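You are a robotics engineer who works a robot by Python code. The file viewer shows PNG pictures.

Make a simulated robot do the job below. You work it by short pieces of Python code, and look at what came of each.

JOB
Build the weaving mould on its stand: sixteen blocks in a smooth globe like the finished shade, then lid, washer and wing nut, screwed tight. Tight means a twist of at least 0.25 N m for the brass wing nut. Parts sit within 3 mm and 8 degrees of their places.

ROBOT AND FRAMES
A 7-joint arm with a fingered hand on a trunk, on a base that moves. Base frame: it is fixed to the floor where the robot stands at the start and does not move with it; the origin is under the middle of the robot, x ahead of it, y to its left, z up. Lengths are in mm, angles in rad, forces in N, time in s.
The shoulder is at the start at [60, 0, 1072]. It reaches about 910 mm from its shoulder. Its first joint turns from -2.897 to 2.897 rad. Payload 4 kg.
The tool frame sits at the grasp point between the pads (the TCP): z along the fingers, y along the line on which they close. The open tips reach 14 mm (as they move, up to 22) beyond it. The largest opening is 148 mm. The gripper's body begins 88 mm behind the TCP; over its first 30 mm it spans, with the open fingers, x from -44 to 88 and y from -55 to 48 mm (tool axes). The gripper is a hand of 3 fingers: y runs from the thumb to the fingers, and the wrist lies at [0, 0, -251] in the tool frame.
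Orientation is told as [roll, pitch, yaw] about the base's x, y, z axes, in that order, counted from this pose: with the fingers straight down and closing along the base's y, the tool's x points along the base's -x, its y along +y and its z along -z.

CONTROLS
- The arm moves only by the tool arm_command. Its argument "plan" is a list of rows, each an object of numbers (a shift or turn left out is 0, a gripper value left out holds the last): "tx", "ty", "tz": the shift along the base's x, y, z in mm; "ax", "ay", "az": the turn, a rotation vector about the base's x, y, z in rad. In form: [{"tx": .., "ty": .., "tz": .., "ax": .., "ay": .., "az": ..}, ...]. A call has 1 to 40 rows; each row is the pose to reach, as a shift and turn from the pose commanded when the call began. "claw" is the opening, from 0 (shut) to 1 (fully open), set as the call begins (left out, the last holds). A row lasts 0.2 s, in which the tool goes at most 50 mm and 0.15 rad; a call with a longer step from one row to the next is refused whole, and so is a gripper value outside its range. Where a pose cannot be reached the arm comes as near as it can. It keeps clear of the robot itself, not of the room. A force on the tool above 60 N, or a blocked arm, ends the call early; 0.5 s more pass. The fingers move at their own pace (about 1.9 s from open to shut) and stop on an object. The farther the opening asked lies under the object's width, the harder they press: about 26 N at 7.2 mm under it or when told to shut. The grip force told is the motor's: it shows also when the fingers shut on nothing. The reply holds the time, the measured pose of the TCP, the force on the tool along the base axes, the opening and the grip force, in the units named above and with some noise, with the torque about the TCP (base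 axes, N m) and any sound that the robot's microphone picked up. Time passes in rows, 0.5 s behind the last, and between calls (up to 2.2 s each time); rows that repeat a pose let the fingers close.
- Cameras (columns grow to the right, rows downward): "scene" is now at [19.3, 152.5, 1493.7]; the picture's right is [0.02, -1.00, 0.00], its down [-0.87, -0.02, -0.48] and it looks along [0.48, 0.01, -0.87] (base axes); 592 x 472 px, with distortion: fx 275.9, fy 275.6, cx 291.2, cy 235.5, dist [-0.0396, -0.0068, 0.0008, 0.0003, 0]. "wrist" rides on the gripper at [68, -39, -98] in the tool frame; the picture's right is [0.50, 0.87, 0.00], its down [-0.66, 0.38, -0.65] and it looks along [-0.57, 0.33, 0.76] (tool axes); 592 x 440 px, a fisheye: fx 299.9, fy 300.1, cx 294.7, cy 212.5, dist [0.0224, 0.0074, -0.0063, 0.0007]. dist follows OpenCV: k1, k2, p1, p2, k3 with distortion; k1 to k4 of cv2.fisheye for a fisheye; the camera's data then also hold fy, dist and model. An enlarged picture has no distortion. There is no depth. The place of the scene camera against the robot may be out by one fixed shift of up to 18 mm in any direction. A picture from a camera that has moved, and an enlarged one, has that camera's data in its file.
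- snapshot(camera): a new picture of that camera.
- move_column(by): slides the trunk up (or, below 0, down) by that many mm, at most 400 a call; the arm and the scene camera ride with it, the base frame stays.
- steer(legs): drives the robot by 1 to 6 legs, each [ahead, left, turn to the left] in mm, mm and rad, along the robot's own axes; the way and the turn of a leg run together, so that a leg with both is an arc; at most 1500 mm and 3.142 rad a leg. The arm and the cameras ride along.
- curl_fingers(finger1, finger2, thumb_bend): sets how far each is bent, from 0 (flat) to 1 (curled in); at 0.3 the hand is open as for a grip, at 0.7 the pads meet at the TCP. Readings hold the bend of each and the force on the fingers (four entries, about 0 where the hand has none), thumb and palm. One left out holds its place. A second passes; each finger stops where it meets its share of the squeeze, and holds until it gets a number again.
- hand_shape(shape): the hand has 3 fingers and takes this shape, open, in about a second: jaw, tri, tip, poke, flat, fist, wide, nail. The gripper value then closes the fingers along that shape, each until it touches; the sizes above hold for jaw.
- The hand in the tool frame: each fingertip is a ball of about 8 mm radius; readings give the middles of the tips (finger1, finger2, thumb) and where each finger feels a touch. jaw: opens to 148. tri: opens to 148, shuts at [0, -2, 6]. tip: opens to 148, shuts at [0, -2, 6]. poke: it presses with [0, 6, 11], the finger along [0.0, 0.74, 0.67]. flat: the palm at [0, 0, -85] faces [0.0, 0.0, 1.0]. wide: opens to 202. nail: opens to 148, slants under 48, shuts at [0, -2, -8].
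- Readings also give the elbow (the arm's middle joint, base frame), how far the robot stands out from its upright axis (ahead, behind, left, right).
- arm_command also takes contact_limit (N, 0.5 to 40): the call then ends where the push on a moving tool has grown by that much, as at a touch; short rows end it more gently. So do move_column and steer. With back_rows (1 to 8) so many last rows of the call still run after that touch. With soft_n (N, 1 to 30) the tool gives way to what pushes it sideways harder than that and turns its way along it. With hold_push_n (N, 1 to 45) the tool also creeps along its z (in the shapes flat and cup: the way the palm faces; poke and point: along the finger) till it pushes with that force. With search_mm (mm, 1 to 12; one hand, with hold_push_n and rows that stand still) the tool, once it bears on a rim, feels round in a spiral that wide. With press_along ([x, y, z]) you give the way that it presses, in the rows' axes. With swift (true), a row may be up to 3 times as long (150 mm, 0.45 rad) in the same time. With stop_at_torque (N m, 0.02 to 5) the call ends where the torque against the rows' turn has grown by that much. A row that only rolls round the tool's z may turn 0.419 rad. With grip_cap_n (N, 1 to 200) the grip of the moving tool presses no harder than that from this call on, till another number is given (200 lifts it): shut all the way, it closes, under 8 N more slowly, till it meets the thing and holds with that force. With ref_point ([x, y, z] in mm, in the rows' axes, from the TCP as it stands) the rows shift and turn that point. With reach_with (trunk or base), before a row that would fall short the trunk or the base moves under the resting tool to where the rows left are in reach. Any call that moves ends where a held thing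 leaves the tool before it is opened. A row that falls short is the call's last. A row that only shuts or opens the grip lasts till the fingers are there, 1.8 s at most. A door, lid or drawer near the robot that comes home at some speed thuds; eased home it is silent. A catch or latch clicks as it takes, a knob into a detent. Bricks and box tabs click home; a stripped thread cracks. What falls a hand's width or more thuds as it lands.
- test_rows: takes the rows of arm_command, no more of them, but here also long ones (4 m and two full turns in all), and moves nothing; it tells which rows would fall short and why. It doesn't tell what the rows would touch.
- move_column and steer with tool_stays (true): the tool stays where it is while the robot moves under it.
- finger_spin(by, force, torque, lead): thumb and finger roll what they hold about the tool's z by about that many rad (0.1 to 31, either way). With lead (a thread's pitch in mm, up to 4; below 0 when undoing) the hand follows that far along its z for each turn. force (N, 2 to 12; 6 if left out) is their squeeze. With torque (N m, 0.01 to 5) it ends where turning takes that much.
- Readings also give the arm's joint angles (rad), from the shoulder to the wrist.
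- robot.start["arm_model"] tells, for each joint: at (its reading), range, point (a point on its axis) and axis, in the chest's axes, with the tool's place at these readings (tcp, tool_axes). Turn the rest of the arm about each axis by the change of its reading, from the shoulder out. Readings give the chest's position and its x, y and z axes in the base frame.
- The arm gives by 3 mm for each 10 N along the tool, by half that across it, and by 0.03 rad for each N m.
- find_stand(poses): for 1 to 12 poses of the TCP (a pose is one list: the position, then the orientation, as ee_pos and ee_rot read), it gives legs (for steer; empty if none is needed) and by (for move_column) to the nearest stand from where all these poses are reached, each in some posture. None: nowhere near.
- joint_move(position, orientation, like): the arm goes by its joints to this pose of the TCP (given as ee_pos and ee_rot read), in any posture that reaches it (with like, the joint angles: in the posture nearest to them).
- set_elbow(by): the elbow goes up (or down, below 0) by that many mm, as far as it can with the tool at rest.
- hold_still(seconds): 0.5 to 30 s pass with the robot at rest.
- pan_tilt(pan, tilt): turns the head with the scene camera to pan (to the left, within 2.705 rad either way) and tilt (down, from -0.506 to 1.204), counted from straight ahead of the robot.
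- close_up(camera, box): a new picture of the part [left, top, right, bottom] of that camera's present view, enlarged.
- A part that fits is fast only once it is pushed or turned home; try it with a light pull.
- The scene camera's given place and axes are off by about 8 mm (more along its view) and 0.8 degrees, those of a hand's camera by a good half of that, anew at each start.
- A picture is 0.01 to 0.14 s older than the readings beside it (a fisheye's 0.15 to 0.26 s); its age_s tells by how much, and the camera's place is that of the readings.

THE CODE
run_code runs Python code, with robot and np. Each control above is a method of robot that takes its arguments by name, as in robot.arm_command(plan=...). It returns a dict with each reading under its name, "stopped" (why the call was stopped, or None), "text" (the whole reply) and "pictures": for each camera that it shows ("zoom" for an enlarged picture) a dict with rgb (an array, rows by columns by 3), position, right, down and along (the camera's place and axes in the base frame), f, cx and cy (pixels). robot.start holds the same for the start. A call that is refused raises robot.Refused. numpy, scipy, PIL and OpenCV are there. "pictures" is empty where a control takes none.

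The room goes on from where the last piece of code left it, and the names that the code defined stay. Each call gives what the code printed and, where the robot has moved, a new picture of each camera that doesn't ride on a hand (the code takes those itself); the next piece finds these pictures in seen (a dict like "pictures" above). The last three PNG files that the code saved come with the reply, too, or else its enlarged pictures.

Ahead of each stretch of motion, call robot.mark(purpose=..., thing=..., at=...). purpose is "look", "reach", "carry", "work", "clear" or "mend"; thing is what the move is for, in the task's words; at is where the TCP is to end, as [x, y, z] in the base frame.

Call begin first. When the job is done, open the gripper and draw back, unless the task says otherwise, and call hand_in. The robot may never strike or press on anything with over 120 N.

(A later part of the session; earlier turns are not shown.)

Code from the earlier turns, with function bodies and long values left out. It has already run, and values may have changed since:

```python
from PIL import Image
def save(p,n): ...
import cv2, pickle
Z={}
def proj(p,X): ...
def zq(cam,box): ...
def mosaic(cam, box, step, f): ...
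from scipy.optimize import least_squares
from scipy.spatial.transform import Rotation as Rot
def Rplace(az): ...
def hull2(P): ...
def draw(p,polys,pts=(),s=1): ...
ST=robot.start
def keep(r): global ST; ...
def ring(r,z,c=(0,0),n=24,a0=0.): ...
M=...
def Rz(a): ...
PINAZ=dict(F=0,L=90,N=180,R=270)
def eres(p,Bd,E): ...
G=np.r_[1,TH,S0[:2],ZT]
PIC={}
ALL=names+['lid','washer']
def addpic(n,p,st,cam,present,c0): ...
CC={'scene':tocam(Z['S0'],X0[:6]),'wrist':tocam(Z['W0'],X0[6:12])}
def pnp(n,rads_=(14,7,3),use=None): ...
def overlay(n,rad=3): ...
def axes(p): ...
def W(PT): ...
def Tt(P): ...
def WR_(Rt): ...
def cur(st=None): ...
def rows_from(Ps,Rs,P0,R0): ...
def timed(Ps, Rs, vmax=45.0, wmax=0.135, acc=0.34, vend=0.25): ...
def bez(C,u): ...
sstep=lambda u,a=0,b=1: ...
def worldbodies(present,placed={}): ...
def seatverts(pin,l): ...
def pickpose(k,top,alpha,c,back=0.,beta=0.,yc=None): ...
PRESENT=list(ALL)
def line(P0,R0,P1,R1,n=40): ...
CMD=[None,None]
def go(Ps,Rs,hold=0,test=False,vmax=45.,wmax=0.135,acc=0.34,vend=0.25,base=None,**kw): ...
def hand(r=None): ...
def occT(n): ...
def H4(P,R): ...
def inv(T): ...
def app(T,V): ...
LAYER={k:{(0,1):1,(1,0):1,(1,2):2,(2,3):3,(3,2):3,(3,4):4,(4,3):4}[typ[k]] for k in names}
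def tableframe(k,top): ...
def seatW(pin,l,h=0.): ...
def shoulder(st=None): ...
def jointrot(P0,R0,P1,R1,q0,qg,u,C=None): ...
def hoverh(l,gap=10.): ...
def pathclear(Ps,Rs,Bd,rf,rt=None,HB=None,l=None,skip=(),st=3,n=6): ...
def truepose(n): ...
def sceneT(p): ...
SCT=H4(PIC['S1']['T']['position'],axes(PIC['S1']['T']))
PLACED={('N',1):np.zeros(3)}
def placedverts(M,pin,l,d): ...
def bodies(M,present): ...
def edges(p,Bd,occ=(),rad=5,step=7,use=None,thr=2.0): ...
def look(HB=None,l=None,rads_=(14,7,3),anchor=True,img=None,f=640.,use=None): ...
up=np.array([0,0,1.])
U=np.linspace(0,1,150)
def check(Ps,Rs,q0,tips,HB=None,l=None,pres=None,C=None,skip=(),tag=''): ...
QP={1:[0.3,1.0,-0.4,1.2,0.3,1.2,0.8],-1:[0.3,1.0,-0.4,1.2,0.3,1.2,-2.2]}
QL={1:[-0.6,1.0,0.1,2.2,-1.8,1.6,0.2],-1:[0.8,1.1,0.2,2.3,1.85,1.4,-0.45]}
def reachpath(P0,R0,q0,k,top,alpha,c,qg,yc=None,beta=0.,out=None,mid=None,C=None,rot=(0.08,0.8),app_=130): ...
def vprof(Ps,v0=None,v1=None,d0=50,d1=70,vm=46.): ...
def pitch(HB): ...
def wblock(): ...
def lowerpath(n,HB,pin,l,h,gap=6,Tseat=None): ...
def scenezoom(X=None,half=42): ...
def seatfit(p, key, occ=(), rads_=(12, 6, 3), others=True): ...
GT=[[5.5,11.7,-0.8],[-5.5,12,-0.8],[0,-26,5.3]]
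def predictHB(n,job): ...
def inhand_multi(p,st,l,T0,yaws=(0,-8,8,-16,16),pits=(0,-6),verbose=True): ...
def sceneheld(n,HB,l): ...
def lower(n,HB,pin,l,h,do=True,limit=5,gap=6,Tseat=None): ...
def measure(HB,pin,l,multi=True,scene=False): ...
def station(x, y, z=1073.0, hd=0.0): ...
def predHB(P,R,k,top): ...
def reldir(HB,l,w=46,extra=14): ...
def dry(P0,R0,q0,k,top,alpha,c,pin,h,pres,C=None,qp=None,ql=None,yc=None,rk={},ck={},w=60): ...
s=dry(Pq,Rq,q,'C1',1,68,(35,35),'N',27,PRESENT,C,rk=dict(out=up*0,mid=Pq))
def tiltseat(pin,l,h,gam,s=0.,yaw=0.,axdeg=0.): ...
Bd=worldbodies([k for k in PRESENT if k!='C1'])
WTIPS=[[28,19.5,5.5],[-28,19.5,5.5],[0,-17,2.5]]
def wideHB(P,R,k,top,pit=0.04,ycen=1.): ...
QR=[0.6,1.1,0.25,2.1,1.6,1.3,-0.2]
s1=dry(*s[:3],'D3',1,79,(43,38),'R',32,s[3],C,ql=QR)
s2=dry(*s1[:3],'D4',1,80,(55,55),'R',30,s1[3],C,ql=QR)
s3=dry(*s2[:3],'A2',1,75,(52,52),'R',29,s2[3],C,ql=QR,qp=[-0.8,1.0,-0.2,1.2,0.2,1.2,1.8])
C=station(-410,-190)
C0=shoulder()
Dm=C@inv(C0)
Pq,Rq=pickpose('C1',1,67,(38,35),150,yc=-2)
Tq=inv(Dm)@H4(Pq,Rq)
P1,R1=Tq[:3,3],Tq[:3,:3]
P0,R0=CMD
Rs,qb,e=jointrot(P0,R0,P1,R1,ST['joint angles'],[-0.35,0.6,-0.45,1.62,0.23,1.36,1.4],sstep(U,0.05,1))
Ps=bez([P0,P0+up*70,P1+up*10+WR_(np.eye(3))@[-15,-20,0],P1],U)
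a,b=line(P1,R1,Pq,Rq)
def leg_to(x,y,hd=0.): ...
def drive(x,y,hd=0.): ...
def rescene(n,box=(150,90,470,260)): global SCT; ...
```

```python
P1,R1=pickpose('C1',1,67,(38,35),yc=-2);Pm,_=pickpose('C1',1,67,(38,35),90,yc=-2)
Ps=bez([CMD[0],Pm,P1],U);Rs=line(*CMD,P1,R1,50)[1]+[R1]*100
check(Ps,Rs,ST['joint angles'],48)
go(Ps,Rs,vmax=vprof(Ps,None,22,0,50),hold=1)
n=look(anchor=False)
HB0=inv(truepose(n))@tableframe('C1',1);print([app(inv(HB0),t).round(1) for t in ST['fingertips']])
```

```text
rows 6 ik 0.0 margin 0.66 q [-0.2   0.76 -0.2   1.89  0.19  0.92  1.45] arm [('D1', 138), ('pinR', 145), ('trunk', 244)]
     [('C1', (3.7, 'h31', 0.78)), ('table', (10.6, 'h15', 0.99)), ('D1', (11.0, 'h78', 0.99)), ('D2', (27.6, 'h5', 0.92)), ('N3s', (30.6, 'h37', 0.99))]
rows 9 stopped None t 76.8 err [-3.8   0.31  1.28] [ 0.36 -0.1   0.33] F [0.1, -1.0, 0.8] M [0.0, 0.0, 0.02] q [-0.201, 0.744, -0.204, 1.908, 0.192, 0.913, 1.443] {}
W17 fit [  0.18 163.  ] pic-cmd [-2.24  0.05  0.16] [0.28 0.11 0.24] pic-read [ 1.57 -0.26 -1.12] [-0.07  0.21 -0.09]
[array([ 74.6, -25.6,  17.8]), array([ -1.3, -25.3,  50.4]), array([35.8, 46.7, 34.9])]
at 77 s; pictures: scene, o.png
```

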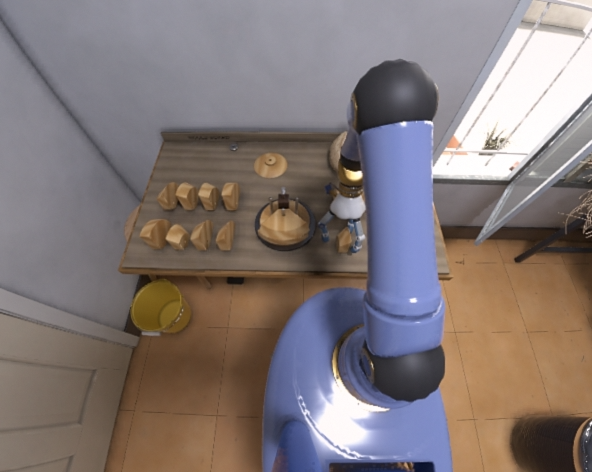

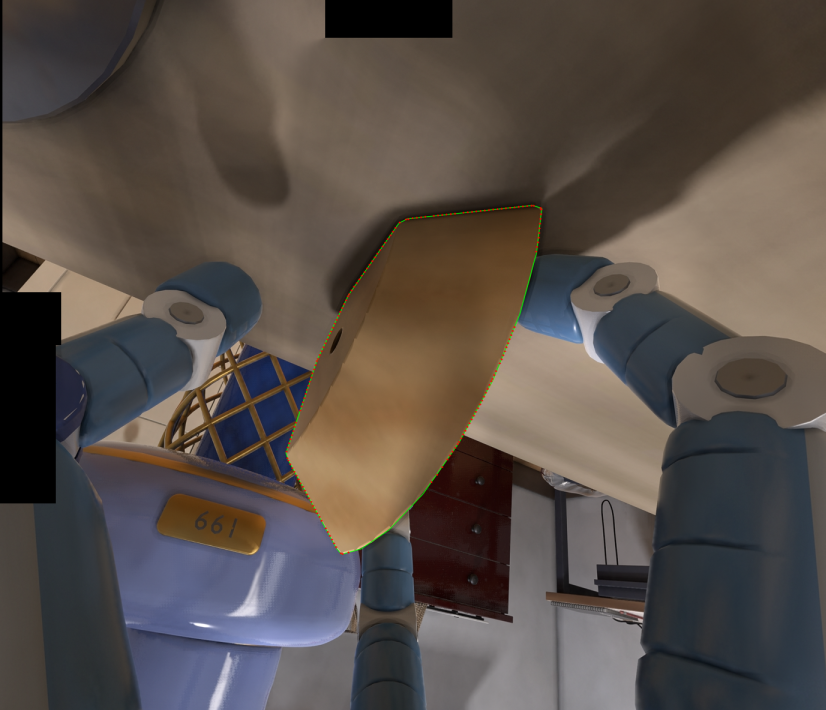

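```python
r=keep(robot.curl_fingers(finger1=0.57,finger2=0.57,thumb_bend=0.8));hand();print(r['time_s'],r['wrist_force'],r['stopped'])
HB,a=inhand_multi(wblock(),ST,4,wideHB(*[truepose(n)[:3,3],truepose(n)[:3,:3]],'C1',1),yaws=(0,),pits=(0,-6,6));Image.fromarray(a).save('o.png')
print(pitch(HB),[app(inv(HB),t).round(1) for t in ST['fingertips']])
```

```text
{'width': 33.3, 'grip_force': 17.3, 'bend': [0.54, 0.54, 0.67], 'finger forces': [8.4, 8.6, 0.0, 0.0, 17.5, 0.0], 'fingertips': [[30.0, 21.9, 5.8], [-29.7, 22.3, 6.9], [0.1, -15.6, 6.3]], 'touch': [[29.6, 15.9, 5.7], [-30.6, 16.0, 5.2], [-0.3, -11.2, 6.3]]}
78.0 [0.0, 0.4, 3.2] None
inhand 181 / 198 shift [-0.54  1.75  0.02] turn (pitch,yaw,roll) [-2.77  0.13 -0.51]
(np.float64(-0.5), np.float64(-0.5)) [array([ 63.8, -19.5,  23.2]), array([  8.5, -19.4,  45.7]), array([36.5, 18.3, 34.7])]
at 78 s; pictures: scene, o.png
```

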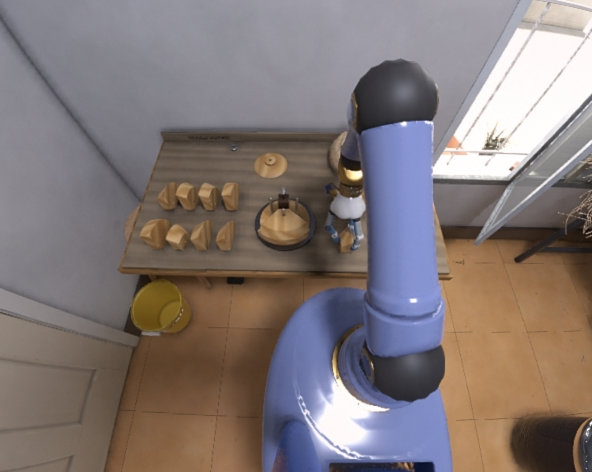

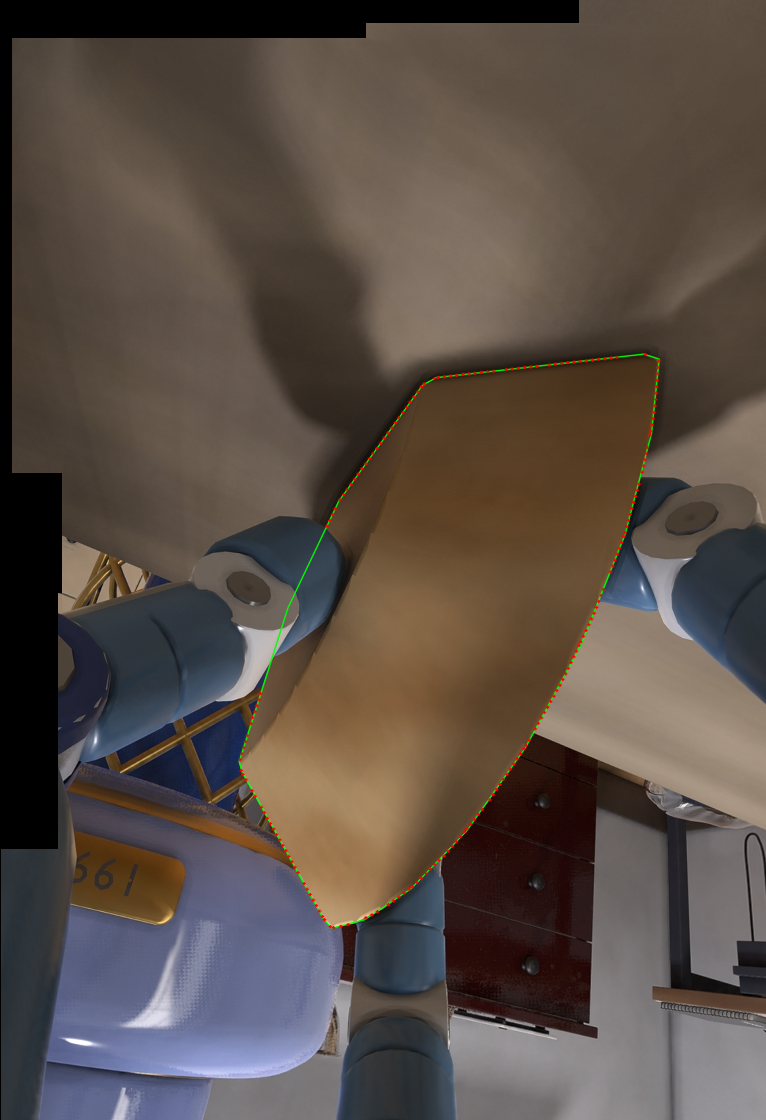

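```python
def carrypath(P0,R0,q0,HB,pin,l,qg,mid=None,C=None,gap=12,rot=(0.16,0.97),lift=170,inn=110,Tg=None,drop=55):
    Tg=(seatW(pin,l,hoverh(l,gap)) if Tg is None else Tg)@inv(HB);P1,R1=Tg[:3,3],Tg[:3,:3]
    Rs,qb,e=jointrot(P0,R0,P1,R1,q0,qg,sstep(U,*rot),C)
    if e>1: print('goal not reached',e,qb)
    rad=WR_(Rz(np.radians(PINAZ[pin])))[:,0];d=rad-R1[:,2];d[2]=0;d/=np.linalg.norm(d)
    mid=(P0+P1+d*inn)/2 if mid is None else mid;mid=np.r_[mid[:2],max(mid[2],G[4]+240)]
    return bez([P0,P0+up*lift,P0+up*(lift+20),mid,P1+d*inn+up*drop,P1+up*28,P1],U),Rs
def carry(HB,k,pin,qg,thing,h,do=True,wmax=0.145,minclear=2.5,**kw):
    l=LAYER[k];pres=[x for x in PRESENT if x!=k];tips=ST['fingertips']
    Ps,Rs=carrypath(*CMD,ST['joint angles'],HB,pin,l,qg,**kw)
    check(Ps,Rs,ST['joint angles'],tips,HB,l,pres=pres,skip=('table',),tag='carry')
    ok=pathclear(Ps[4:],Rs[4:],worldbodies(pres),tips,None,HB,l,skip=('table',))[0][1][0]>minclear
    v=vprof(Ps,25,22,30,50);t=go(Ps,Rs,vmax=v,wmax=wmax,hold=1,test=True);print(t[0],t[1][:100],ok)
    if do and ok and t[1].startswith('every row'):
        robot.mark(purpose='carry',thing=thing,at=list(map(float,(seatW(pin,l,h)@inv(HB))[:3,3])))
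        go(Ps,Rs,vmax=v,wmax=wmax,hold=1);hand();PRESENT.remove(k);return True
def reanchor(n,k=0.6):
    Tn=truepose(n);CMD[0]=CMD[0]+k*(Tn[:3,3]-CMD[0]);CMD[1]=Rot.from_rotvec(k*Rot.from_matrix(Tn[:3,:3]@CMD[1].T).as_rotvec()).as_matrix()@CMD[1]
reanchor(n)
TS=lambda h:tiltseat('N',4,h,7,0.5,0,-12)
if carry(HB,'C1','N',QL[1],'top-layer block',17,Tg=TS(hoverh(4,12))):
    n,HB=measure(HB,'N',4,multi=False,scene=True)
    for h in(20,18,16):
        a,b=lowerpath(n,HB,'N',4,h,Tseat=TS);print(h,pathclear(a[-1:],b[-1:],worldbodies(PRESENT),ST['fingertips'],n=2))
```

```text
carry rows 35 ik 0.0 margin 0.19 q [-0.88  0.85  0.28  2.32 -1.68  1.67 -0.04] arm [('D1', 133), ('pinR', 140), ('trunk', 98)]
     [('post', (8.8, 'blk', 0.99)), ('stud', (9.1, 'blk', 0.99)), ('D1', (11.4, 'h78', 0.0)), ('pinN', (13.2, 'blk', 0.99)), ('N3s', (19.2, 'h23', 0.99))]
35 every row is in reach
fingertips at the last pose, as now bent (base frame): [[543.0, 32.0, 907.0],  True
rows 35 stopped None t 85.3 err [-0.68  1.13  1.  ] [ 0.05 -0.13 -0.34] F [-1.0, -0.4, -1.2] M [0.0, 0.02, -0.01] q [-0.888, 0.84, 0.278, 2.313, -1.67, 1.665, -0.04] {}
{'width': 32.5, 'grip_force': 19.9, 'bend': [0.56, 0.55, 0.67], 'finger forces': [10.2, 11.0, 0.0, 0.0, 19.5, 0.0], 'fingertips': [[29.1, 19.1, 6.0], [-29.2, 19.4, 6.9], [-0.4, -18.9, 9.3]], 'touch': [[29.9, 13.9, 7.5], [-30.6, 13.4, 7.5], [-0.1, -13.6, 8.5]]}
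inhand 159 / 187 shift [ 0.19 -2.63  1.75] turn (pitch,yaw,roll) [-4.54 -0.44 -0.15]
W18 fit [  0.3 295. ] pic-cmd [ 0.28 -0.95  0.1 ] [ 0.03 -0.1  -0.15] pic-read [ 0.97 -2.08 -0.9 ] pitch (np.float64(-5.0), np.float64(-0.7)) tips [array([ 62.7, -19.6,  23.7]), array([  8.6, -19.2,  45.4]), array([36. , 18.9, 35. ])]
hole offset [-0.   -1.36 39.61] turn [ 3.04 11.    0.3 ]
20 [('N3s', (-2.0, 'h24', 0.0)), ('pinN', (15.3, 'h31', 0.0))]
18 [('N3s', (-4.0, 'h24', 0.0)), ('pinN', (15.3, 'h31', 0.0))]
16 [('N3s', (-6.0, 'h24', 0.0)), ('pinN', (15.3, 'h31', 0.0))]
at 85 s; pictures: scene, o.png, s.png
```

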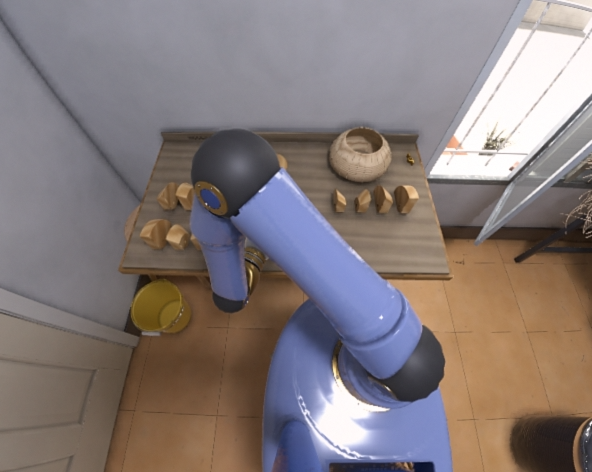

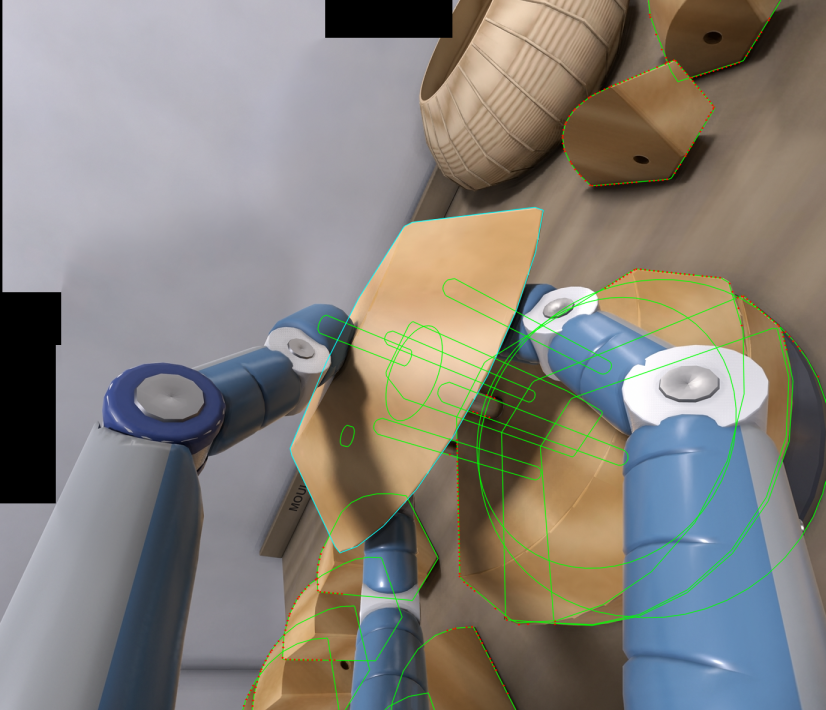

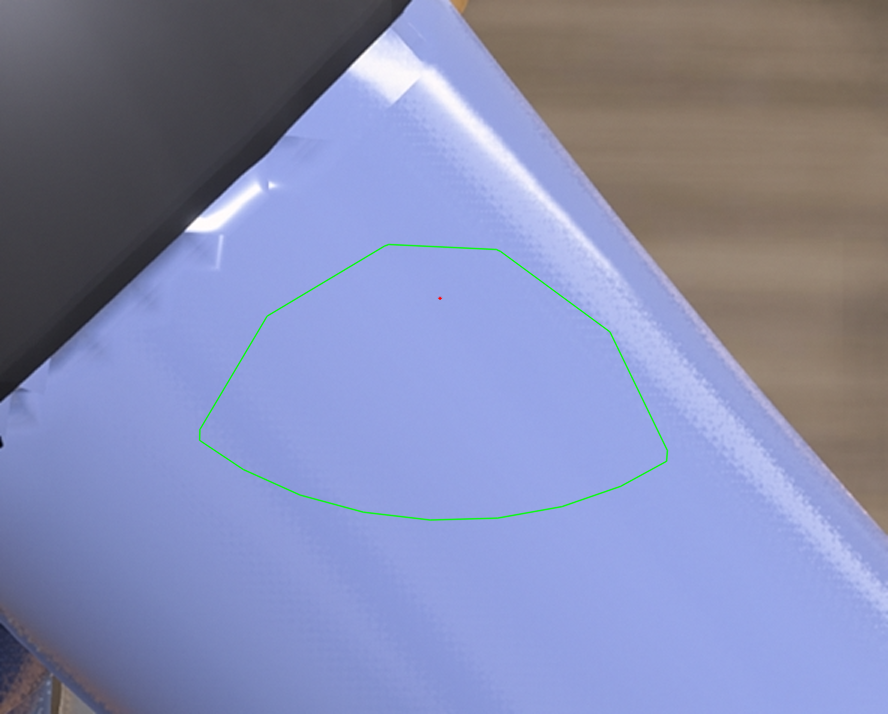

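```python
TS=lambda h:tiltseat('N',4,h,9,0.7,0,-12)
for h in(20,18):
    a,b=lowerpath(n,HB,'N',4,h,Tseat=TS);print(h,pathclear(a[-1:],b[-1:],worldbodies(PRESENT),ST['fingertips'],n=2))
Ps,Rs=lowerpath(n,HB,'N',4,18,gap=6,Tseat=TS)
r=go(Ps,Rs,vmax=3,wmax=0.05,acc=0.6,vend=0.4,hold=1,contact_limit=4);hand()
n,HB=measure(HB,'N',4,multi=False)
save(zq('wrist',[250,100,420,280]),'w.png')
```

```text
20 [('N3s', (-0.6, 'h24', 0.0)), ('pinN', (15.4, 'h31', 0.0))]
18 [('N3s', (-2.6, 'h24', 0.0)), ('pinN', (15.4, 'h31', 0.0))]
rows 10 stopped stopped in row 10: the force on the tool changed by as much as was asked; the commanded pose now lies on the row's line, as far along as the tool got t 88.0 err [0.78 0.76 3.2 ] [ 0.29 -0.03 -0.29] F [1.3, -1.8, 2.6] M [0.15, 0.1, 0.01] q [-0.902, 0.939, 0.265, 2.267, -1.676, 1.719, 0.012] {}
{'width': 33.1, 'grip_force': 22.9, 'bend': [0.55, 0.55, 0.67], 'finger forces': [9.6, 16.4, 0.0, 0.0, 19.8, 0.0], 'fingertips': [[28.7, 20.7, 6.0], [-29.8, 18.9, 5.4], [-0.5, -18.3, 9.3]], 'touch': [[28.6, 15.1, 6.5], [-30.4, 14.0, 6.9], [-0.2, -13.0, 7.6]]}
inhand 165 / 178 shift [-0.02  1.97 -0.79] turn (pitch,yaw,roll) [ 0.15 -1.25  1.48]
W19 fit [  0.39 293.  ] pic-cmd [ 0.15 -2.35 -0.77] [0.07 0.18 0.16] pic-read [ 0.15 -2.35 -0.77] pitch (np.float64(-4.9), np.float64(0.7)) tips [array([ 62.8, -18.5,  23.7]), array([  8.6, -17.5,  45.7]), array([35.2, 20.3, 34.5])]
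hole offset [-0.98  0.29 18.52] turn [3.54 8.27 1.3 ]
at 88 s; pictures: scene, o.png, w.png
```

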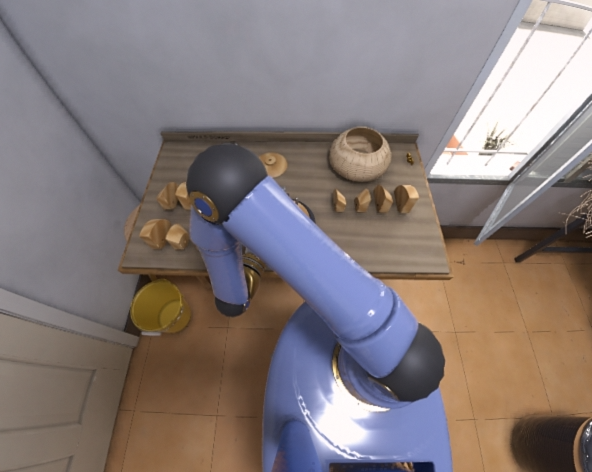

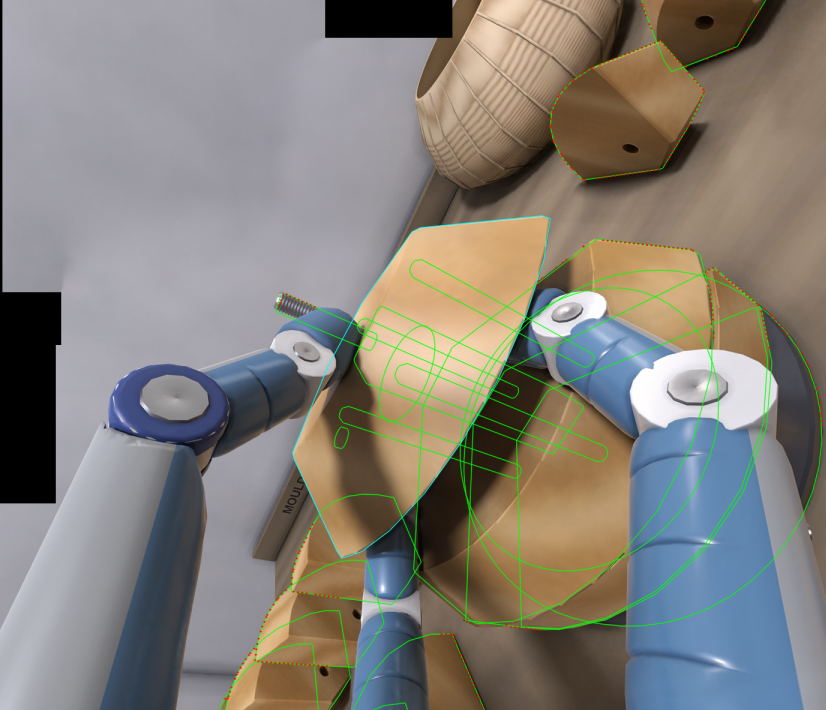

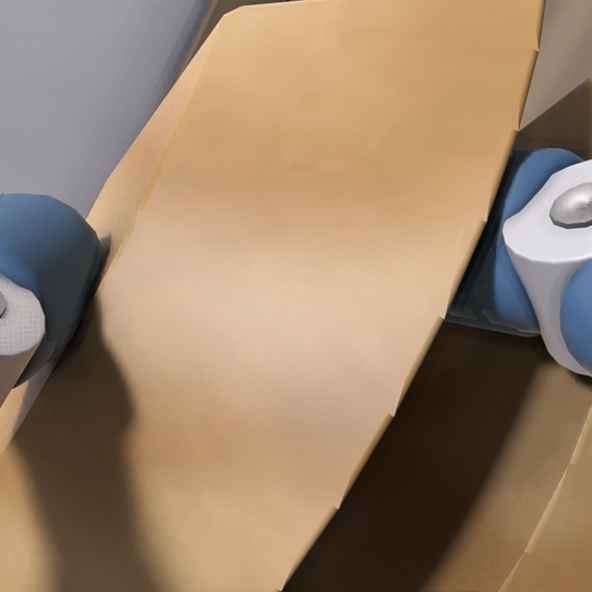

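```python
def curvedout(HB,d0,d1,s0,dist,rise=1.5,dip=0.):
    P0,R0=CMD;s=np.linspace(0,dist,50);a=np.radians(d0+(d1-d0)*sstep(s,s0-8,s0+8));A=R0@HB[:3,:3]
    D=np.c_[np.cos(a),0*a,np.sin(a)]@A.T;D[:,2]=0;D/=np.linalg.norm(D,axis=1)[:,None]
    return P0+np.r_[[[0,0,0]],np.cumsum(D[1:]*np.diff(s)[:,None],0)]+np.outer(rise*sstep(s,0,4)-dip*sstep(s,s0-5,dist),up),[R0]*50
def letgo(Ps,Rs,pin,l,thing,w,vmax=11):
    check(Ps,Rs,ST['joint angles'],w/2+8,tag='out');t=go(Ps,Rs,vmax=vmax,acc=0.15,vend=0.3,test=True)
    if not t[1].startswith('every row'): print(t);return
    robot.mark(purpose='clear',thing=thing,at=list(map(float,Ps[-1])))
    r=go(Ps,Rs,vmax=vmax,acc=0.15,vend=0.3,hold=1,claw=w/148);PLACED[pin,l]=np.zeros(3);PRESENT.append((pin,l))
def wristcheck(key,keys=()):
    n=look(anchor=False,use=[k for k in bodies(M,PRESENT) if k!=key[0]+str(key[1])+'s'])
    for kk in (key,*keys): seatfit(PIC[n]['T'],kk,occT(n),rads_=(24,12,6,3))
    a=overlay(n);Image.fromarray(cv2.resize(a,None,fx=0.7,fy=0.7,interpolation=cv2.INTER_AREA)).save('o.png');return n
Tn=truepose(n);CMD[:]=[Tn[:3,3]+np.array([0,0.8,0.]),Tn[:3,:3]]
Ps,Rs=curvedout(HB,50,72,24,58,rise=1.5,dip=3)
letgo(Ps,Rs,'N',4,'top-layer block',60)
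n=wristcheck(('N',4),[('N',3)])
```

```text
out rows 4 ik 0.0 margin 0.22 q [-1.    0.97  0.35  2.27 -1.53  1.78  0.07] arm [('table', 143), ('A1', 150), ('trunk', 86)]
     [('N3s', (1.0, 'h24', 0.0)), ('pinN', (18.2, 'h31', 0.0)), ('post', (21.1, 'h31', 0.0)), ('N2s', (27.0, 'h21', 0.0)), ('pinL', (27.8, 'h31', 0.0))]
rows 12 stopped None t 90.8 err [-0.66  2.51 -0.23] [-0.44 -0.43 -0.16] F [0.1, 0.4, 0.7] M [0.03, -0.02, -0.04] q [-1.086, 0.948, 0.267, 2.264, -1.492, 1.717, 0.051] {}
W20 fit [  0.34 387.  ] pic-cmd [-0.75  0.48 -0.71] [-0.46 -0.1   0.11] pic-read [-0.09 -2.02 -0.47] [-0.02  0.33  0.26]
('N', 4) shift [ 0.17 -0.85] yaw 4.61 up 0.39 n 75 med 0.4
('N', 3) shift [ 1.68 -0.37] yaw 5.22 up 1.93 n 112 med 0.5
at 91 s; pictures: scene, o.png
```

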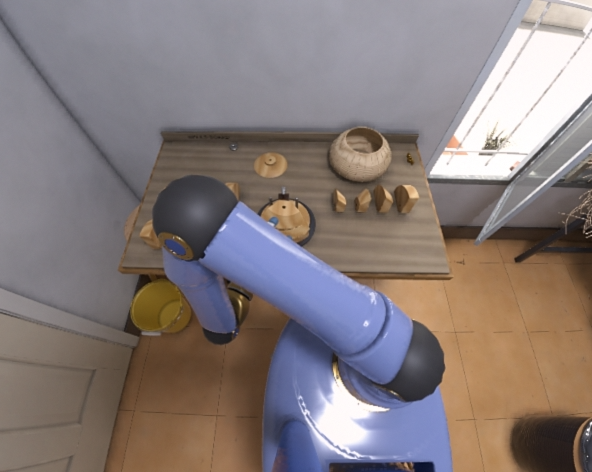

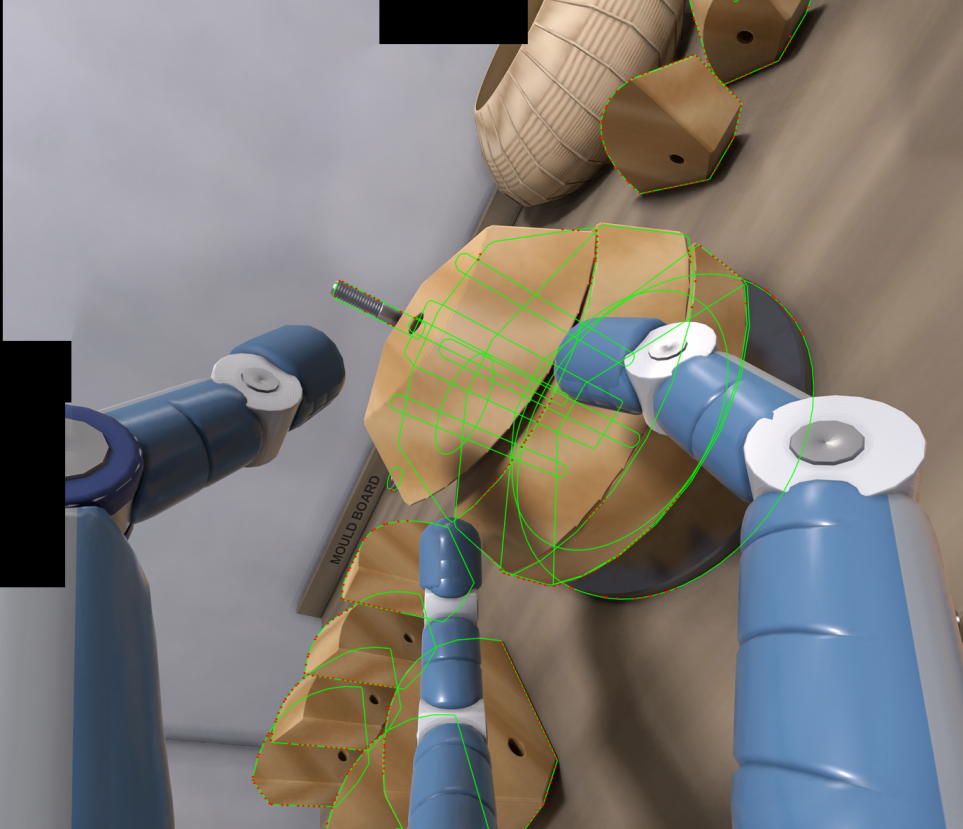

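```python
def freefit(pics,key,x0,rads_=(30,16,8,4,3)):
    # pics: list of (picture in table frame, occluders); x: shift (radial, tangential, up) of the hole's foot and turn (about radial, tangential, up)
    k=key[0]+str(key[1])+'s';A=Rz(np.radians(PINAZ[key[0]]));hc=A@[M['pr'],0,M['hp']+(key[1]-1)*M['t']];V0=seatverts(*key)-hc
    V=lambda x:V0@Rot.from_rotvec(A@x[3:]).as_matrix().T+hc+A@x[:3];x=np.array(x0,float)
    for rad in rads_:
        Bd=bodies(M,PRESENT);Bd[k]=V(x);Es=[edges(p,Bd,oc,rad,step=4,use=[k],thr=1.5) for p,oc in pics]
        s=least_squares(lambda x:np.concatenate([eres(p,{k:V(x)},E[0]) for (p,_),E in zip(pics,Es)]+[x[:2]/0.6]),x,loss='cauchy',f_scale=max(0.7,rad/8),x_scale=[1,1,1,.02,.02,.02]);x=s.x
    print(key,'shift',x[:3]*G[0],'turn',np.degrees(x[3:]),'inl',int((np.abs(s.fun)<0.8).sum()),'/',len(s.fun))
    return x,V(x),[draw(p,[hull2(proj(p,V(x)))],[E[0][k][0]] if k in E[0] else []) for (p,_),E in zip(pics,Es)]
ps=sceneT(scenezoom(W([0,0,110]),30))
PLACED['N',3]=np.array([0,1.0,np.radians(3.6)])
x,V4,ims=freefit([(PIC[n]['T'],occT(n))],('N',4),[0,0,7,np.radians(-7),0,np.radians(3)])
Image.fromarray(ims[0][200:900,400:1150]).save('o.png');Image.fromarray(draw(ps,[hull2(proj(ps,V4))],s=1.5)).save('s.png')
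```

```text
('N', 4) shift [-0.62 -0.28 12.28] turn [-7.41  7.26 -1.59] inl 212 / 227
at 91 s; pictures: o.png, s.png
```

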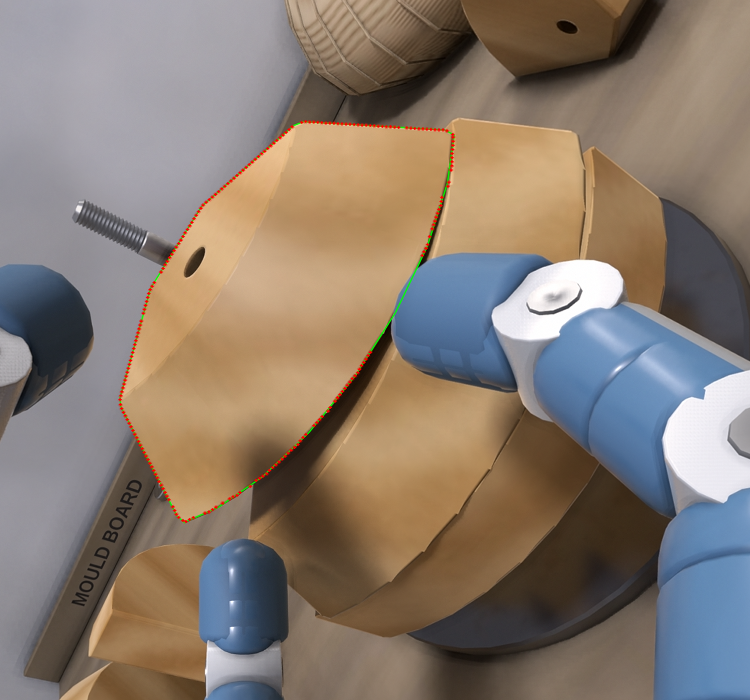

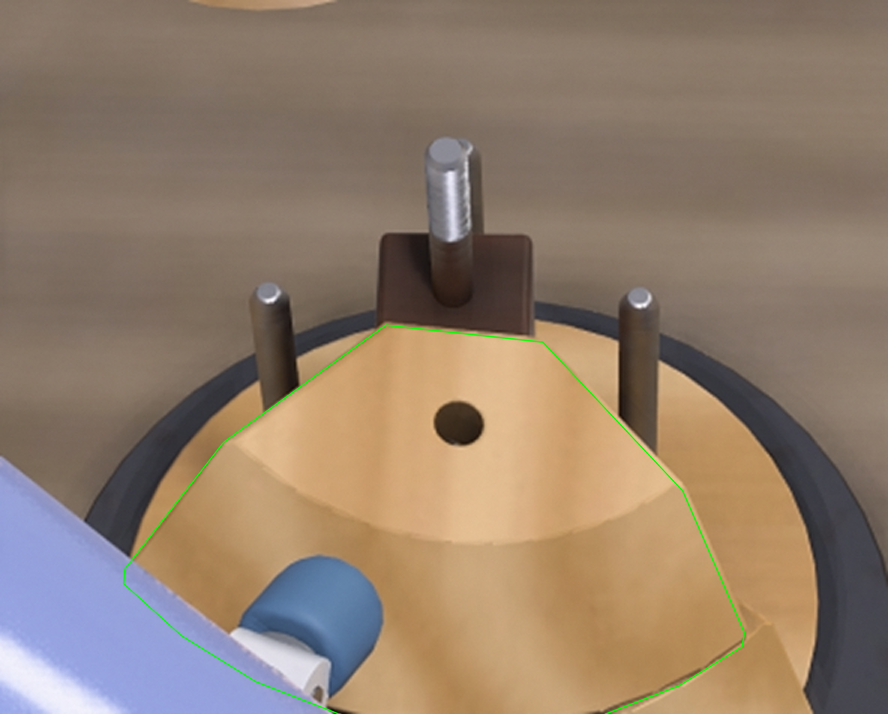

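```python
CT=[[7,4,6],[-7,4,6],[0,-8,6]]
def Rhand(az,pit):  # hand at azimuth az (deg) as seen from the tips, pitched down by pit, two fingers below
    return WR_(Rplace(np.radians(az))@Rot.from_euler('x',-np.radians(pit)).as_matrix())
def presspose(pt,az,pit,tips=CT):
    R=Rhand(az,pit);t=np.array(tips,float)@R.T;low=t[:2].mean(0) if t[0,2]<t[2,2]+0.5 else t.mean(0)
    return pt+up*8-low,R
reanchor(n)
Bd=worldbodies([k for k in PRESENT if k!=('N',4)]);Bd['N4']=G[2:5]+G[0]*V4@Rz(G[1]).T
ztop=(M['hp']+4*M['t'])*G[0]
for az,pit in((165,45),(165,55),(165,65)):
    P,R=presspose(W([-33,3,0])+up*ztop,az,pit);print(az,pit,pathclear([P],[R],{k:v for k,v in Bd.items() if k!='N4'},CT,n=3),pathclear([P+up*13],[R],{'N4':Bd['N4']},CT,n=1))
Pp,Rp=presspose(W([-33,3,0])+up*ztop,165,55);Pa=Pp+up*24
P0,R0=CMD;Ps=bez([P0,P0+up*55,Pa+up*25+WR_(np.eye(3))@[-25,5,0],Pa],U);Rs=[line(P0,R0,Pa,Rp,150)[1][i] for i in (sstep(U,0.05,0.9)*149).astype(int)]
v=Rot.from_matrix(Rp@R0.T).as_rotvec();Rs=[Rot.from_rotvec(v*s).as_matrix()@R0 for s in sstep(U,0.03,0.92)]
print(pathclear(Ps,Rs,Bd,38,n=3),pathclear(Ps,Rs,Bd,CT,n=3));check(Ps,Rs,ST['joint angles'],CT);print(go(Ps,Rs,vmax=25,test=True))
```

```text
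165 45 [('pinN', (2.0, 'h15', 0.0)), ('post', (11.3, 'h31', 0.0)), ('stud', (13.3, 'h43', 0.0))] [('N4', (-1.7, 'h31', 0.0))]
165 55 [('pinN', (2.0, 'h15', 0.0)), ('stud', (7.6, 'h42', 0.0)), ('post', (10.4, 'h47', 0.0))] [('N4', (-1.7, 'h31', 0.0))]
165 65 [('stud', (1.6, 'h41', 0.0)), ('pinN', (2.0, 'h15', 0.0)), ('post', (8.4, 'h47', 0.0))] [('N4', (-1.7, 'h31', 0.0))]
[('N4', (1.8, 'h31', 0.99)), ('stud', (7.0, 'h47', 0.99)), ('N3s', (15.8, 'h31', 0.0))] [('N4', (9.1, 'h31', 0.99)), ('stud', (11.6, 'h46', 0.99)), ('pinN', (26.0, 'h15', 0.99))]
 rows 10 ik 0.0 margin 0.14 q [-0.44  0.26  0.36  2.3  -1.23  0.65 -1.05] arm [('table', 173), ('A1', 196), ('trunk', 91)]
     [('stud', (11.6, 'h46', 0.99)), ('N4s', (23.8, 'h15', 0.99)), ('pinN', (26.0, 'h15', 0.99)), ('N3s', (27.2, 'h29', 0.0)), ('post', (29.2, 'h31', 0.99))]
(10, 'every row is in reach\nfingertips at the last pose, as now bent (base frame): [[550.0, 37.0, 922.0], [547.0, 108.0, 920.0], [596.0, 71.0, 955.0]]')
at 91 s; pictures: scene
```

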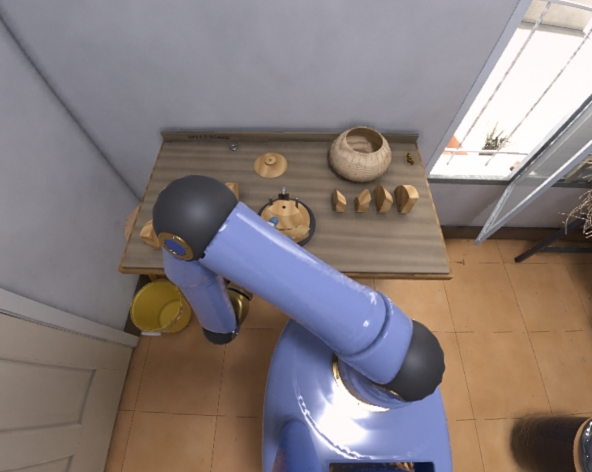

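```python
Pp,Rp=presspose(W([-33,3,0])+up*ztop,165,45);Pa=Pp+up*22
Ps=bez([P0,P0+up*55,Pa+up*22+WR_(np.eye(3))@[-25,5,0],Pa],U)
v=Rot.from_matrix(Rp@R0.T).as_rotvec();Rs=[Rot.from_rotvec(v*s).as_matrix()@R0 for s in sstep(U,0.03,0.92)]
print(pathclear(Ps,Rs,Bd,CT,n=3),pathclear(Ps[:60],Rs[:60],Bd,38,n=2));t=go(Ps,Rs,vmax=25,test=True);print(t)
robot.mark(purpose='mend',thing='top-layer block',at=list(map(float,Pp)))
go(Ps,Rs,vmax=25,claw=0.03);hand()
r=go(*line(Pa,Rp,Pp-up*4,Rp),vmax=4,acc=0.6,vend=0.5,contact_limit=10);hand()
ps=sceneT(scenezoom(W([0,0,110]),30));Image.fromarray(draw(ps,[hull2(proj(ps,seatverts('N',4)))],s=1.5)).save('s.png')
n=look(anchor=False,use=[k for k in bodies(M,PRESENT) if k not in('N4s','N3s')])
```

```text
[('N4', (7.1, 'h31', 0.99)), ('stud', (13.3, 'h47', 0.99)), ('pinN', (24.0, 'h15', 0.99))] [('N4', (12.6, 'h31', 0.0)), ('N3s', (15.8, 'h31', 0.0))]
(9, 'every row is in reach\nfingertips at the last pose, as now bent (base frame): [[552.0, 37.0, 918.0], [549.0, 108.0, 916.0], [592.0, 71.0, 959.0]]')
rows 9 stopped None t 93.0 err [-1.15  0.26  0.38] [-0.28 -0.15  0.03] F [-0.3, 0.5, -1.2] M [0.02, 0.03, -0.02] q [-0.55, 0.312, 0.347, 2.37, -1.525, 0.803, -0.691] {}
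{'width': 4.0, 'grip_force': 0.1, 'bend': [0.69, 0.69, 0.69], 'finger forces': [0.2, 0.0, 0.0, 0.1, 0.0, 0.1], 'fingertips': [[9.4, 4.9, 5.5], [-8.8, 5.1, 6.0], [0.0, -9.7, 6.2]]}
rows 8 stopped None t 95.1 err [-2.05  2.66  3.08] [-0.11 -0.44 -0.02] F [-2.4, 1.2, 8.5] M [0.01, 0.0, 0.0] q [-0.564, 0.387, 0.335, 2.377, -1.614, 0.82, -0.581] {}
{'width': 4.0, 'grip_force': 0.1, 'bend': [0.7, 0.7, 0.69], 'finger forces': [4.4, 5.2, 0.1, 0.0, 0.0, 0.0], 'fingertips': [[8.1, 2.6, 5.4], [-9.1, 2.3, 5.0], [0.0, -9.7, 6.2]], 'touch': [[10.4, 8.3, 10.3], [-5.6, 5.0, 12.9], None]}
W21 fit [  0.2 505. ] pic-cmd [-1.37  0.12  2.1 ] [-0.02 -0.42  0.18] pic-read [ 0.69 -2.55 -0.98] [0.09 0.01 0.2 ]
at 95 s; pictures: scene, s.png, o.png
```

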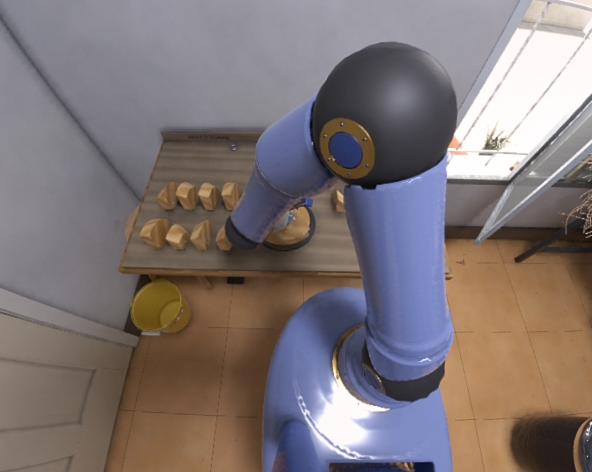

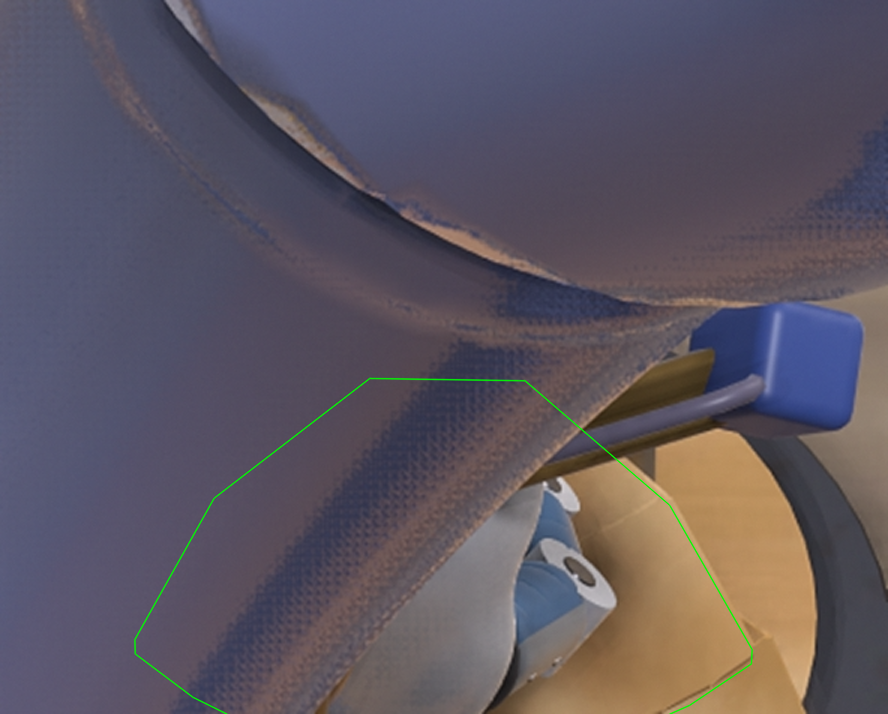

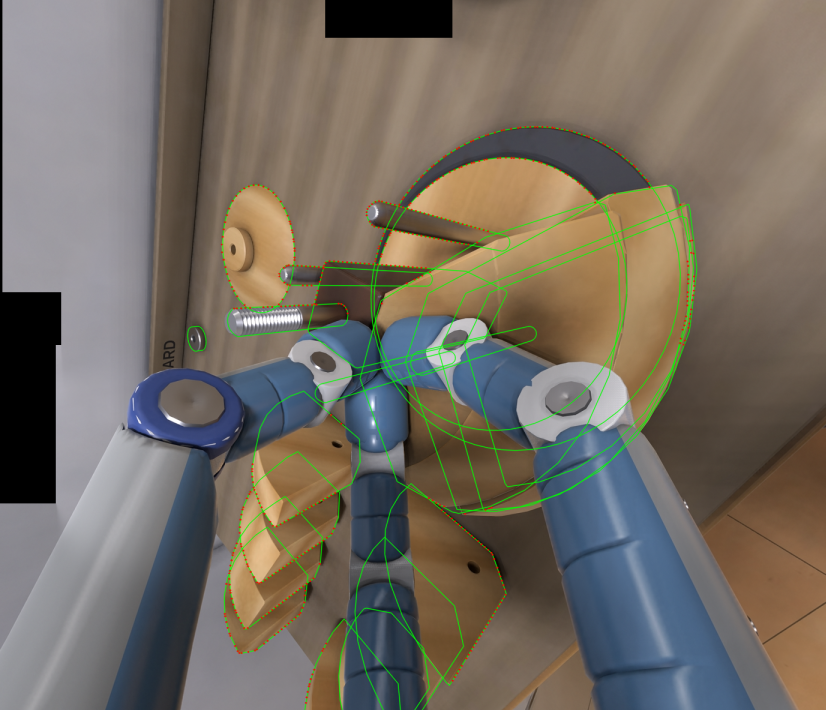

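```python
def shadeV(x): return np.concatenate([ring(r,z,x[:2],32) for r,z in zip(x[2:7],x[7]+x[8]*np.arange(5))])
xs=np.array([238,-241,76,101,101,87,61,8,27.])
for rad in(25,12,6,3):
    Es={}
    for nme in('S0','S1','W0','W1'):
        Bd=bodies(M,ALL);Bd['shade']=shadeV(xs);Es[nme]=edges(PIC[nme]['T'],Bd,occT(nme),rad,use=['shade'])[0]
    s=least_squares(lambda x:np.concatenate([eres(PIC[k]['T'],{'shade':shadeV(x)},E) for k,E in Es.items()]+[(x-xs)*0.1]),xs,loss='cauchy',f_scale=max(1,rad/4));xs=s.x
print(xs,np.median(np.abs(s.fun)))
T=PIC['S1']['T'];Image.fromarray(draw(T,[proj(T,ring(r,z,xs[:2],48)) for r,z in zip(xs[2:7],xs[7]+xs[8]*np.arange(5))])[20:420,980:1540]).save('o.png')
_wb=worldbodies
def worldbodies(present,placed={}):
    b=_wb(present);b['shade']=G[2:5]+G[0]*shadeV(xs)@Rz(G[1]).T;return b
PLACED['N',4]=np.array([0,0,np.radians(-1.5)])
Bd=worldbodies(PRESENT)
for al,c,yc in((79,(43,39),-9),(77,(43,39),-9),(75,(43,39),-9),(77,(43,40),-10)):
    P,R=pickpose('D3',1,al,c,yc=yc);print(al,c,yc,pathclear([P],[R],Bd,37,n=4))
    T=seatW('R',1,40)@inv(predHB(P,R,'D3',1));print('    ',pathclear(*line(T[:3,3]+up*80,T[:3,:3],T[:3,3],T[:3,:3],24),worldbodies([k for k in PRESENT if k!='D3']),GT,n=5))
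```

```text
[ 247.7  -243.03   74.26  100.11  100.46   87.84   58.9    -0.95   27.31] 0.4236484081939086
79 (43, 39) -9 [('D2', (1.2, 'h39', 0.0)), ('D4', (4.7, 'h21', 0.0)), ('D3', (5.3, 'h31', 0.0)), ('shade', (14.8, 'h78', 0.0))]
     [('N3s', (-2.4, 'h21', 0.25)), ('N1s', (2.4, 'h21', 0.96)), ('N2s', (3.7, 'h21', 0.75)), ('N4s', (4.5, 'h21', 0.12)), ('plate', (8.6, 'h23', 0.96))]
77 (43, 39) -9 [('D2', (1.5, 'h39', 0.0)), ('D4', (4.7, 'h21', 0.0)), ('D3', (5.3, 'h31', 0.0)), ('shade', (10.5, 'h78', 0.0))]
     [('N3s', (-0.7, 'h21', 0.5)), ('N1s', (4.1, 'h21', 0.88)), ('N2s', (5.4, 'h21', 0.5)), ('N4s', (6.5, 'h21', 0.12)), ('plate', (8.9, 'h23', 0.96))]
75 (43, 39) -9 [('D2', (1.9, 'h39', 0.0)), ('D4', (4.7, 'h21', 0.0)), ('D3', (5.3, 'h31', 0.0)), ('shade', (6.1, 'h78', 0.0))]
     [('N3s', (1.0, 'h21', 0.38)), ('N1s', (5.9, 'h21', 0.88)), ('N2s', (7.2, 'h21', 0.5)), ('N4s', (8.5, 'h21', 0.12)), ('plate', (9.2, 'h23', 0.96))]
77 (43, 40) -10 [('D2', (2.8, 'h39', 0.0)), ('D4', (3.7, 'h21', 0.0)), ('D3', (4.8, 'h47', 0.0)), ('shade', (11.4, 'h78', 0.0))]
     [('N3s', (-0.8, 'h21', 0.38)), ('N1s', (4.1, 'h21', 0.88)), ('N2s', (5.4, 'h21', 0.5)), ('N4s', (6.8, 'h21', 0.12)), ('plate', (9.1, 'h23', 0.96))]
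at 95 s; pictures: o.png
```

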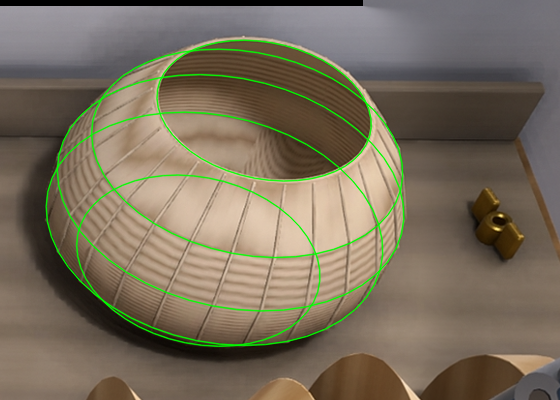

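```python
job=dict(k='D3',top=1,alpha=75,c=(43,39.5),pin='R',yc=-9.5)
CMD[0]=CMD[0]+[-0.3,0.,0.]
Ps,Rs=reachpath(*CMD,ST['joint angles'],'D3',1,75,job['c'],QP[1],yc=job['yc'],out=up*80,mid=W([-30,-170,215]),rot=(0.05,0.8))
print(pathclear(Ps[8:],Rs[8:],worldbodies(PRESENT),37))
check(Ps,Rs,ST['joint angles'],37);v=vprof(Ps,25,20,20,70);t=go(Ps,Rs,vmax=v,hold=1,test=True);print(t)
```

```text
[('D2', (2.5, 'h39', 0.99)), ('D4', (4.2, 'h21', 0.99)), ('D3', (5.3, 'h47', 0.99)), ('shade', (6.6, 'h78', 0.99)), ('N4s', (8.2, 'h15', 0.0)), ('stud', (9.0, 'h47', 0.0))]
 rows 37 ik 0.0 margin 0.17 q [ 0.09  0.99 -0.23  1.31  0.15  1.12  1.25] arm [('shade', 149), ('wall', 151), ('trunk', 176)]
     [('N4s', (-13.3, 'h15', 0.0)), ('stud', (-4.2, 'h47', 0.0)), ('D2', (2.5, 'h39', 0.99)), ('D4', (4.2, 'h21', 0.99)), ('D3', (5.3, 'h47', 0.99))]
Traceback (most recent call last):
  File "code72", line 5, in <module>
    check(Ps,Rs,ST['joint angles'],37);v=vprof(Ps,25,20,20,70);t=go(Ps,Rs,vmax=v,hold=1,test=True);print(t)
                                                                 ~~^^^^^^^^^^^^^^^^^^^^^^^^^^^^^^^
  File "code25", line 8, in go
    if test: return len(rows),robot.test_rows(plan=rows)['text']
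                              ~~~~~~~~~~~~~~~^^^^^^^^^^^
Refused: the rows must be a list of 1 to 40 entries
at 95 s; pictures: none, as the robot has not moved
```

```python
def golong(Ps,Rs,v,wmax=0.142,split=None,first={},second={},hold=1,acc=0.34):
    a,b=timed(Ps,Rs,v,wmax,acc);k=split or len(a)//2
    for (aa,bb),kw,h in(((a[:k],b[:k]),first,0),((a[k:],b[k:]),second,hold)):
        rows=rows_from(aa,bb,*CMD);rows+=[rows[-1]]*h;t=robot.test_rows(plan=rows)['text']
        if not t.startswith('every row'): print(t);return
        r=keep(robot.arm_command(plan=rows,**kw));CMD[:]=[None,None] if r['stopped'] else [aa[-1],bb[-1]]
        print(len(rows),r['stopped'],r['time_s'],r['wrist_force'],r['joint angles'])
        if r['stopped']: return
    return True
robot.mark(purpose='reach',thing='bottom-layer block',at=list(map(float,Ps[-1])))
if golong(Ps,Rs,v,split=24,second=dict(claw=58/148)):
    n=look(anchor=False);HB0=inv(truepose(n))@tableframe('D3',1);print([app(inv(HB0),t).round(1) for t in ST['fingertips']])
    ps=sceneT(scenezoom(W([0,0,90]),36))
    for l in(4,3,2,1): seatfit(ps,('N',l))
    Image.fromarray(draw(ps,[hull2(proj(ps,placedverts(M,'N',l,PLACED['N',l]))) for l in(1,2,3,4)],s=1.6)).save('s.png')
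```

```text
24 None 100.4 [0.6, 0.0, -0.2] [-0.124, 0.745, -0.12, 1.344, -0.311, 1.401, 0.504]
15 None 103.6 [0.5, 0.8, -0.5] [0.084, 0.986, -0.25, 1.311, 0.166, 1.121, 1.237]
W22 fit [  0.15 434.  ] pic-cmd [ 1.52 -0.59  0.25] [ 0.19 -0.23 -0.09] pic-read [ 1.82 -0.2  -0.27] [-0.02 -0.12  0.  ]
[array([ 75.7, -29.3,  31.7]), array([ 14.1, -29.6,  47.3]), array([43.7, 26.3, 39.4])]
('N', 4) shift [0.11 0.49] yaw -0.31 up 2.0 n 175 med 0.3
('N', 3) shift [0.05 0.03] yaw 5.63 up 0.6 n 53 med 0.34
('N', 2) shift [ 1.15 -0.34] yaw 0.81 up 1.22 n 21 med 0.12
not seen
at 104 s; pictures: scene, o.png, s.png
```

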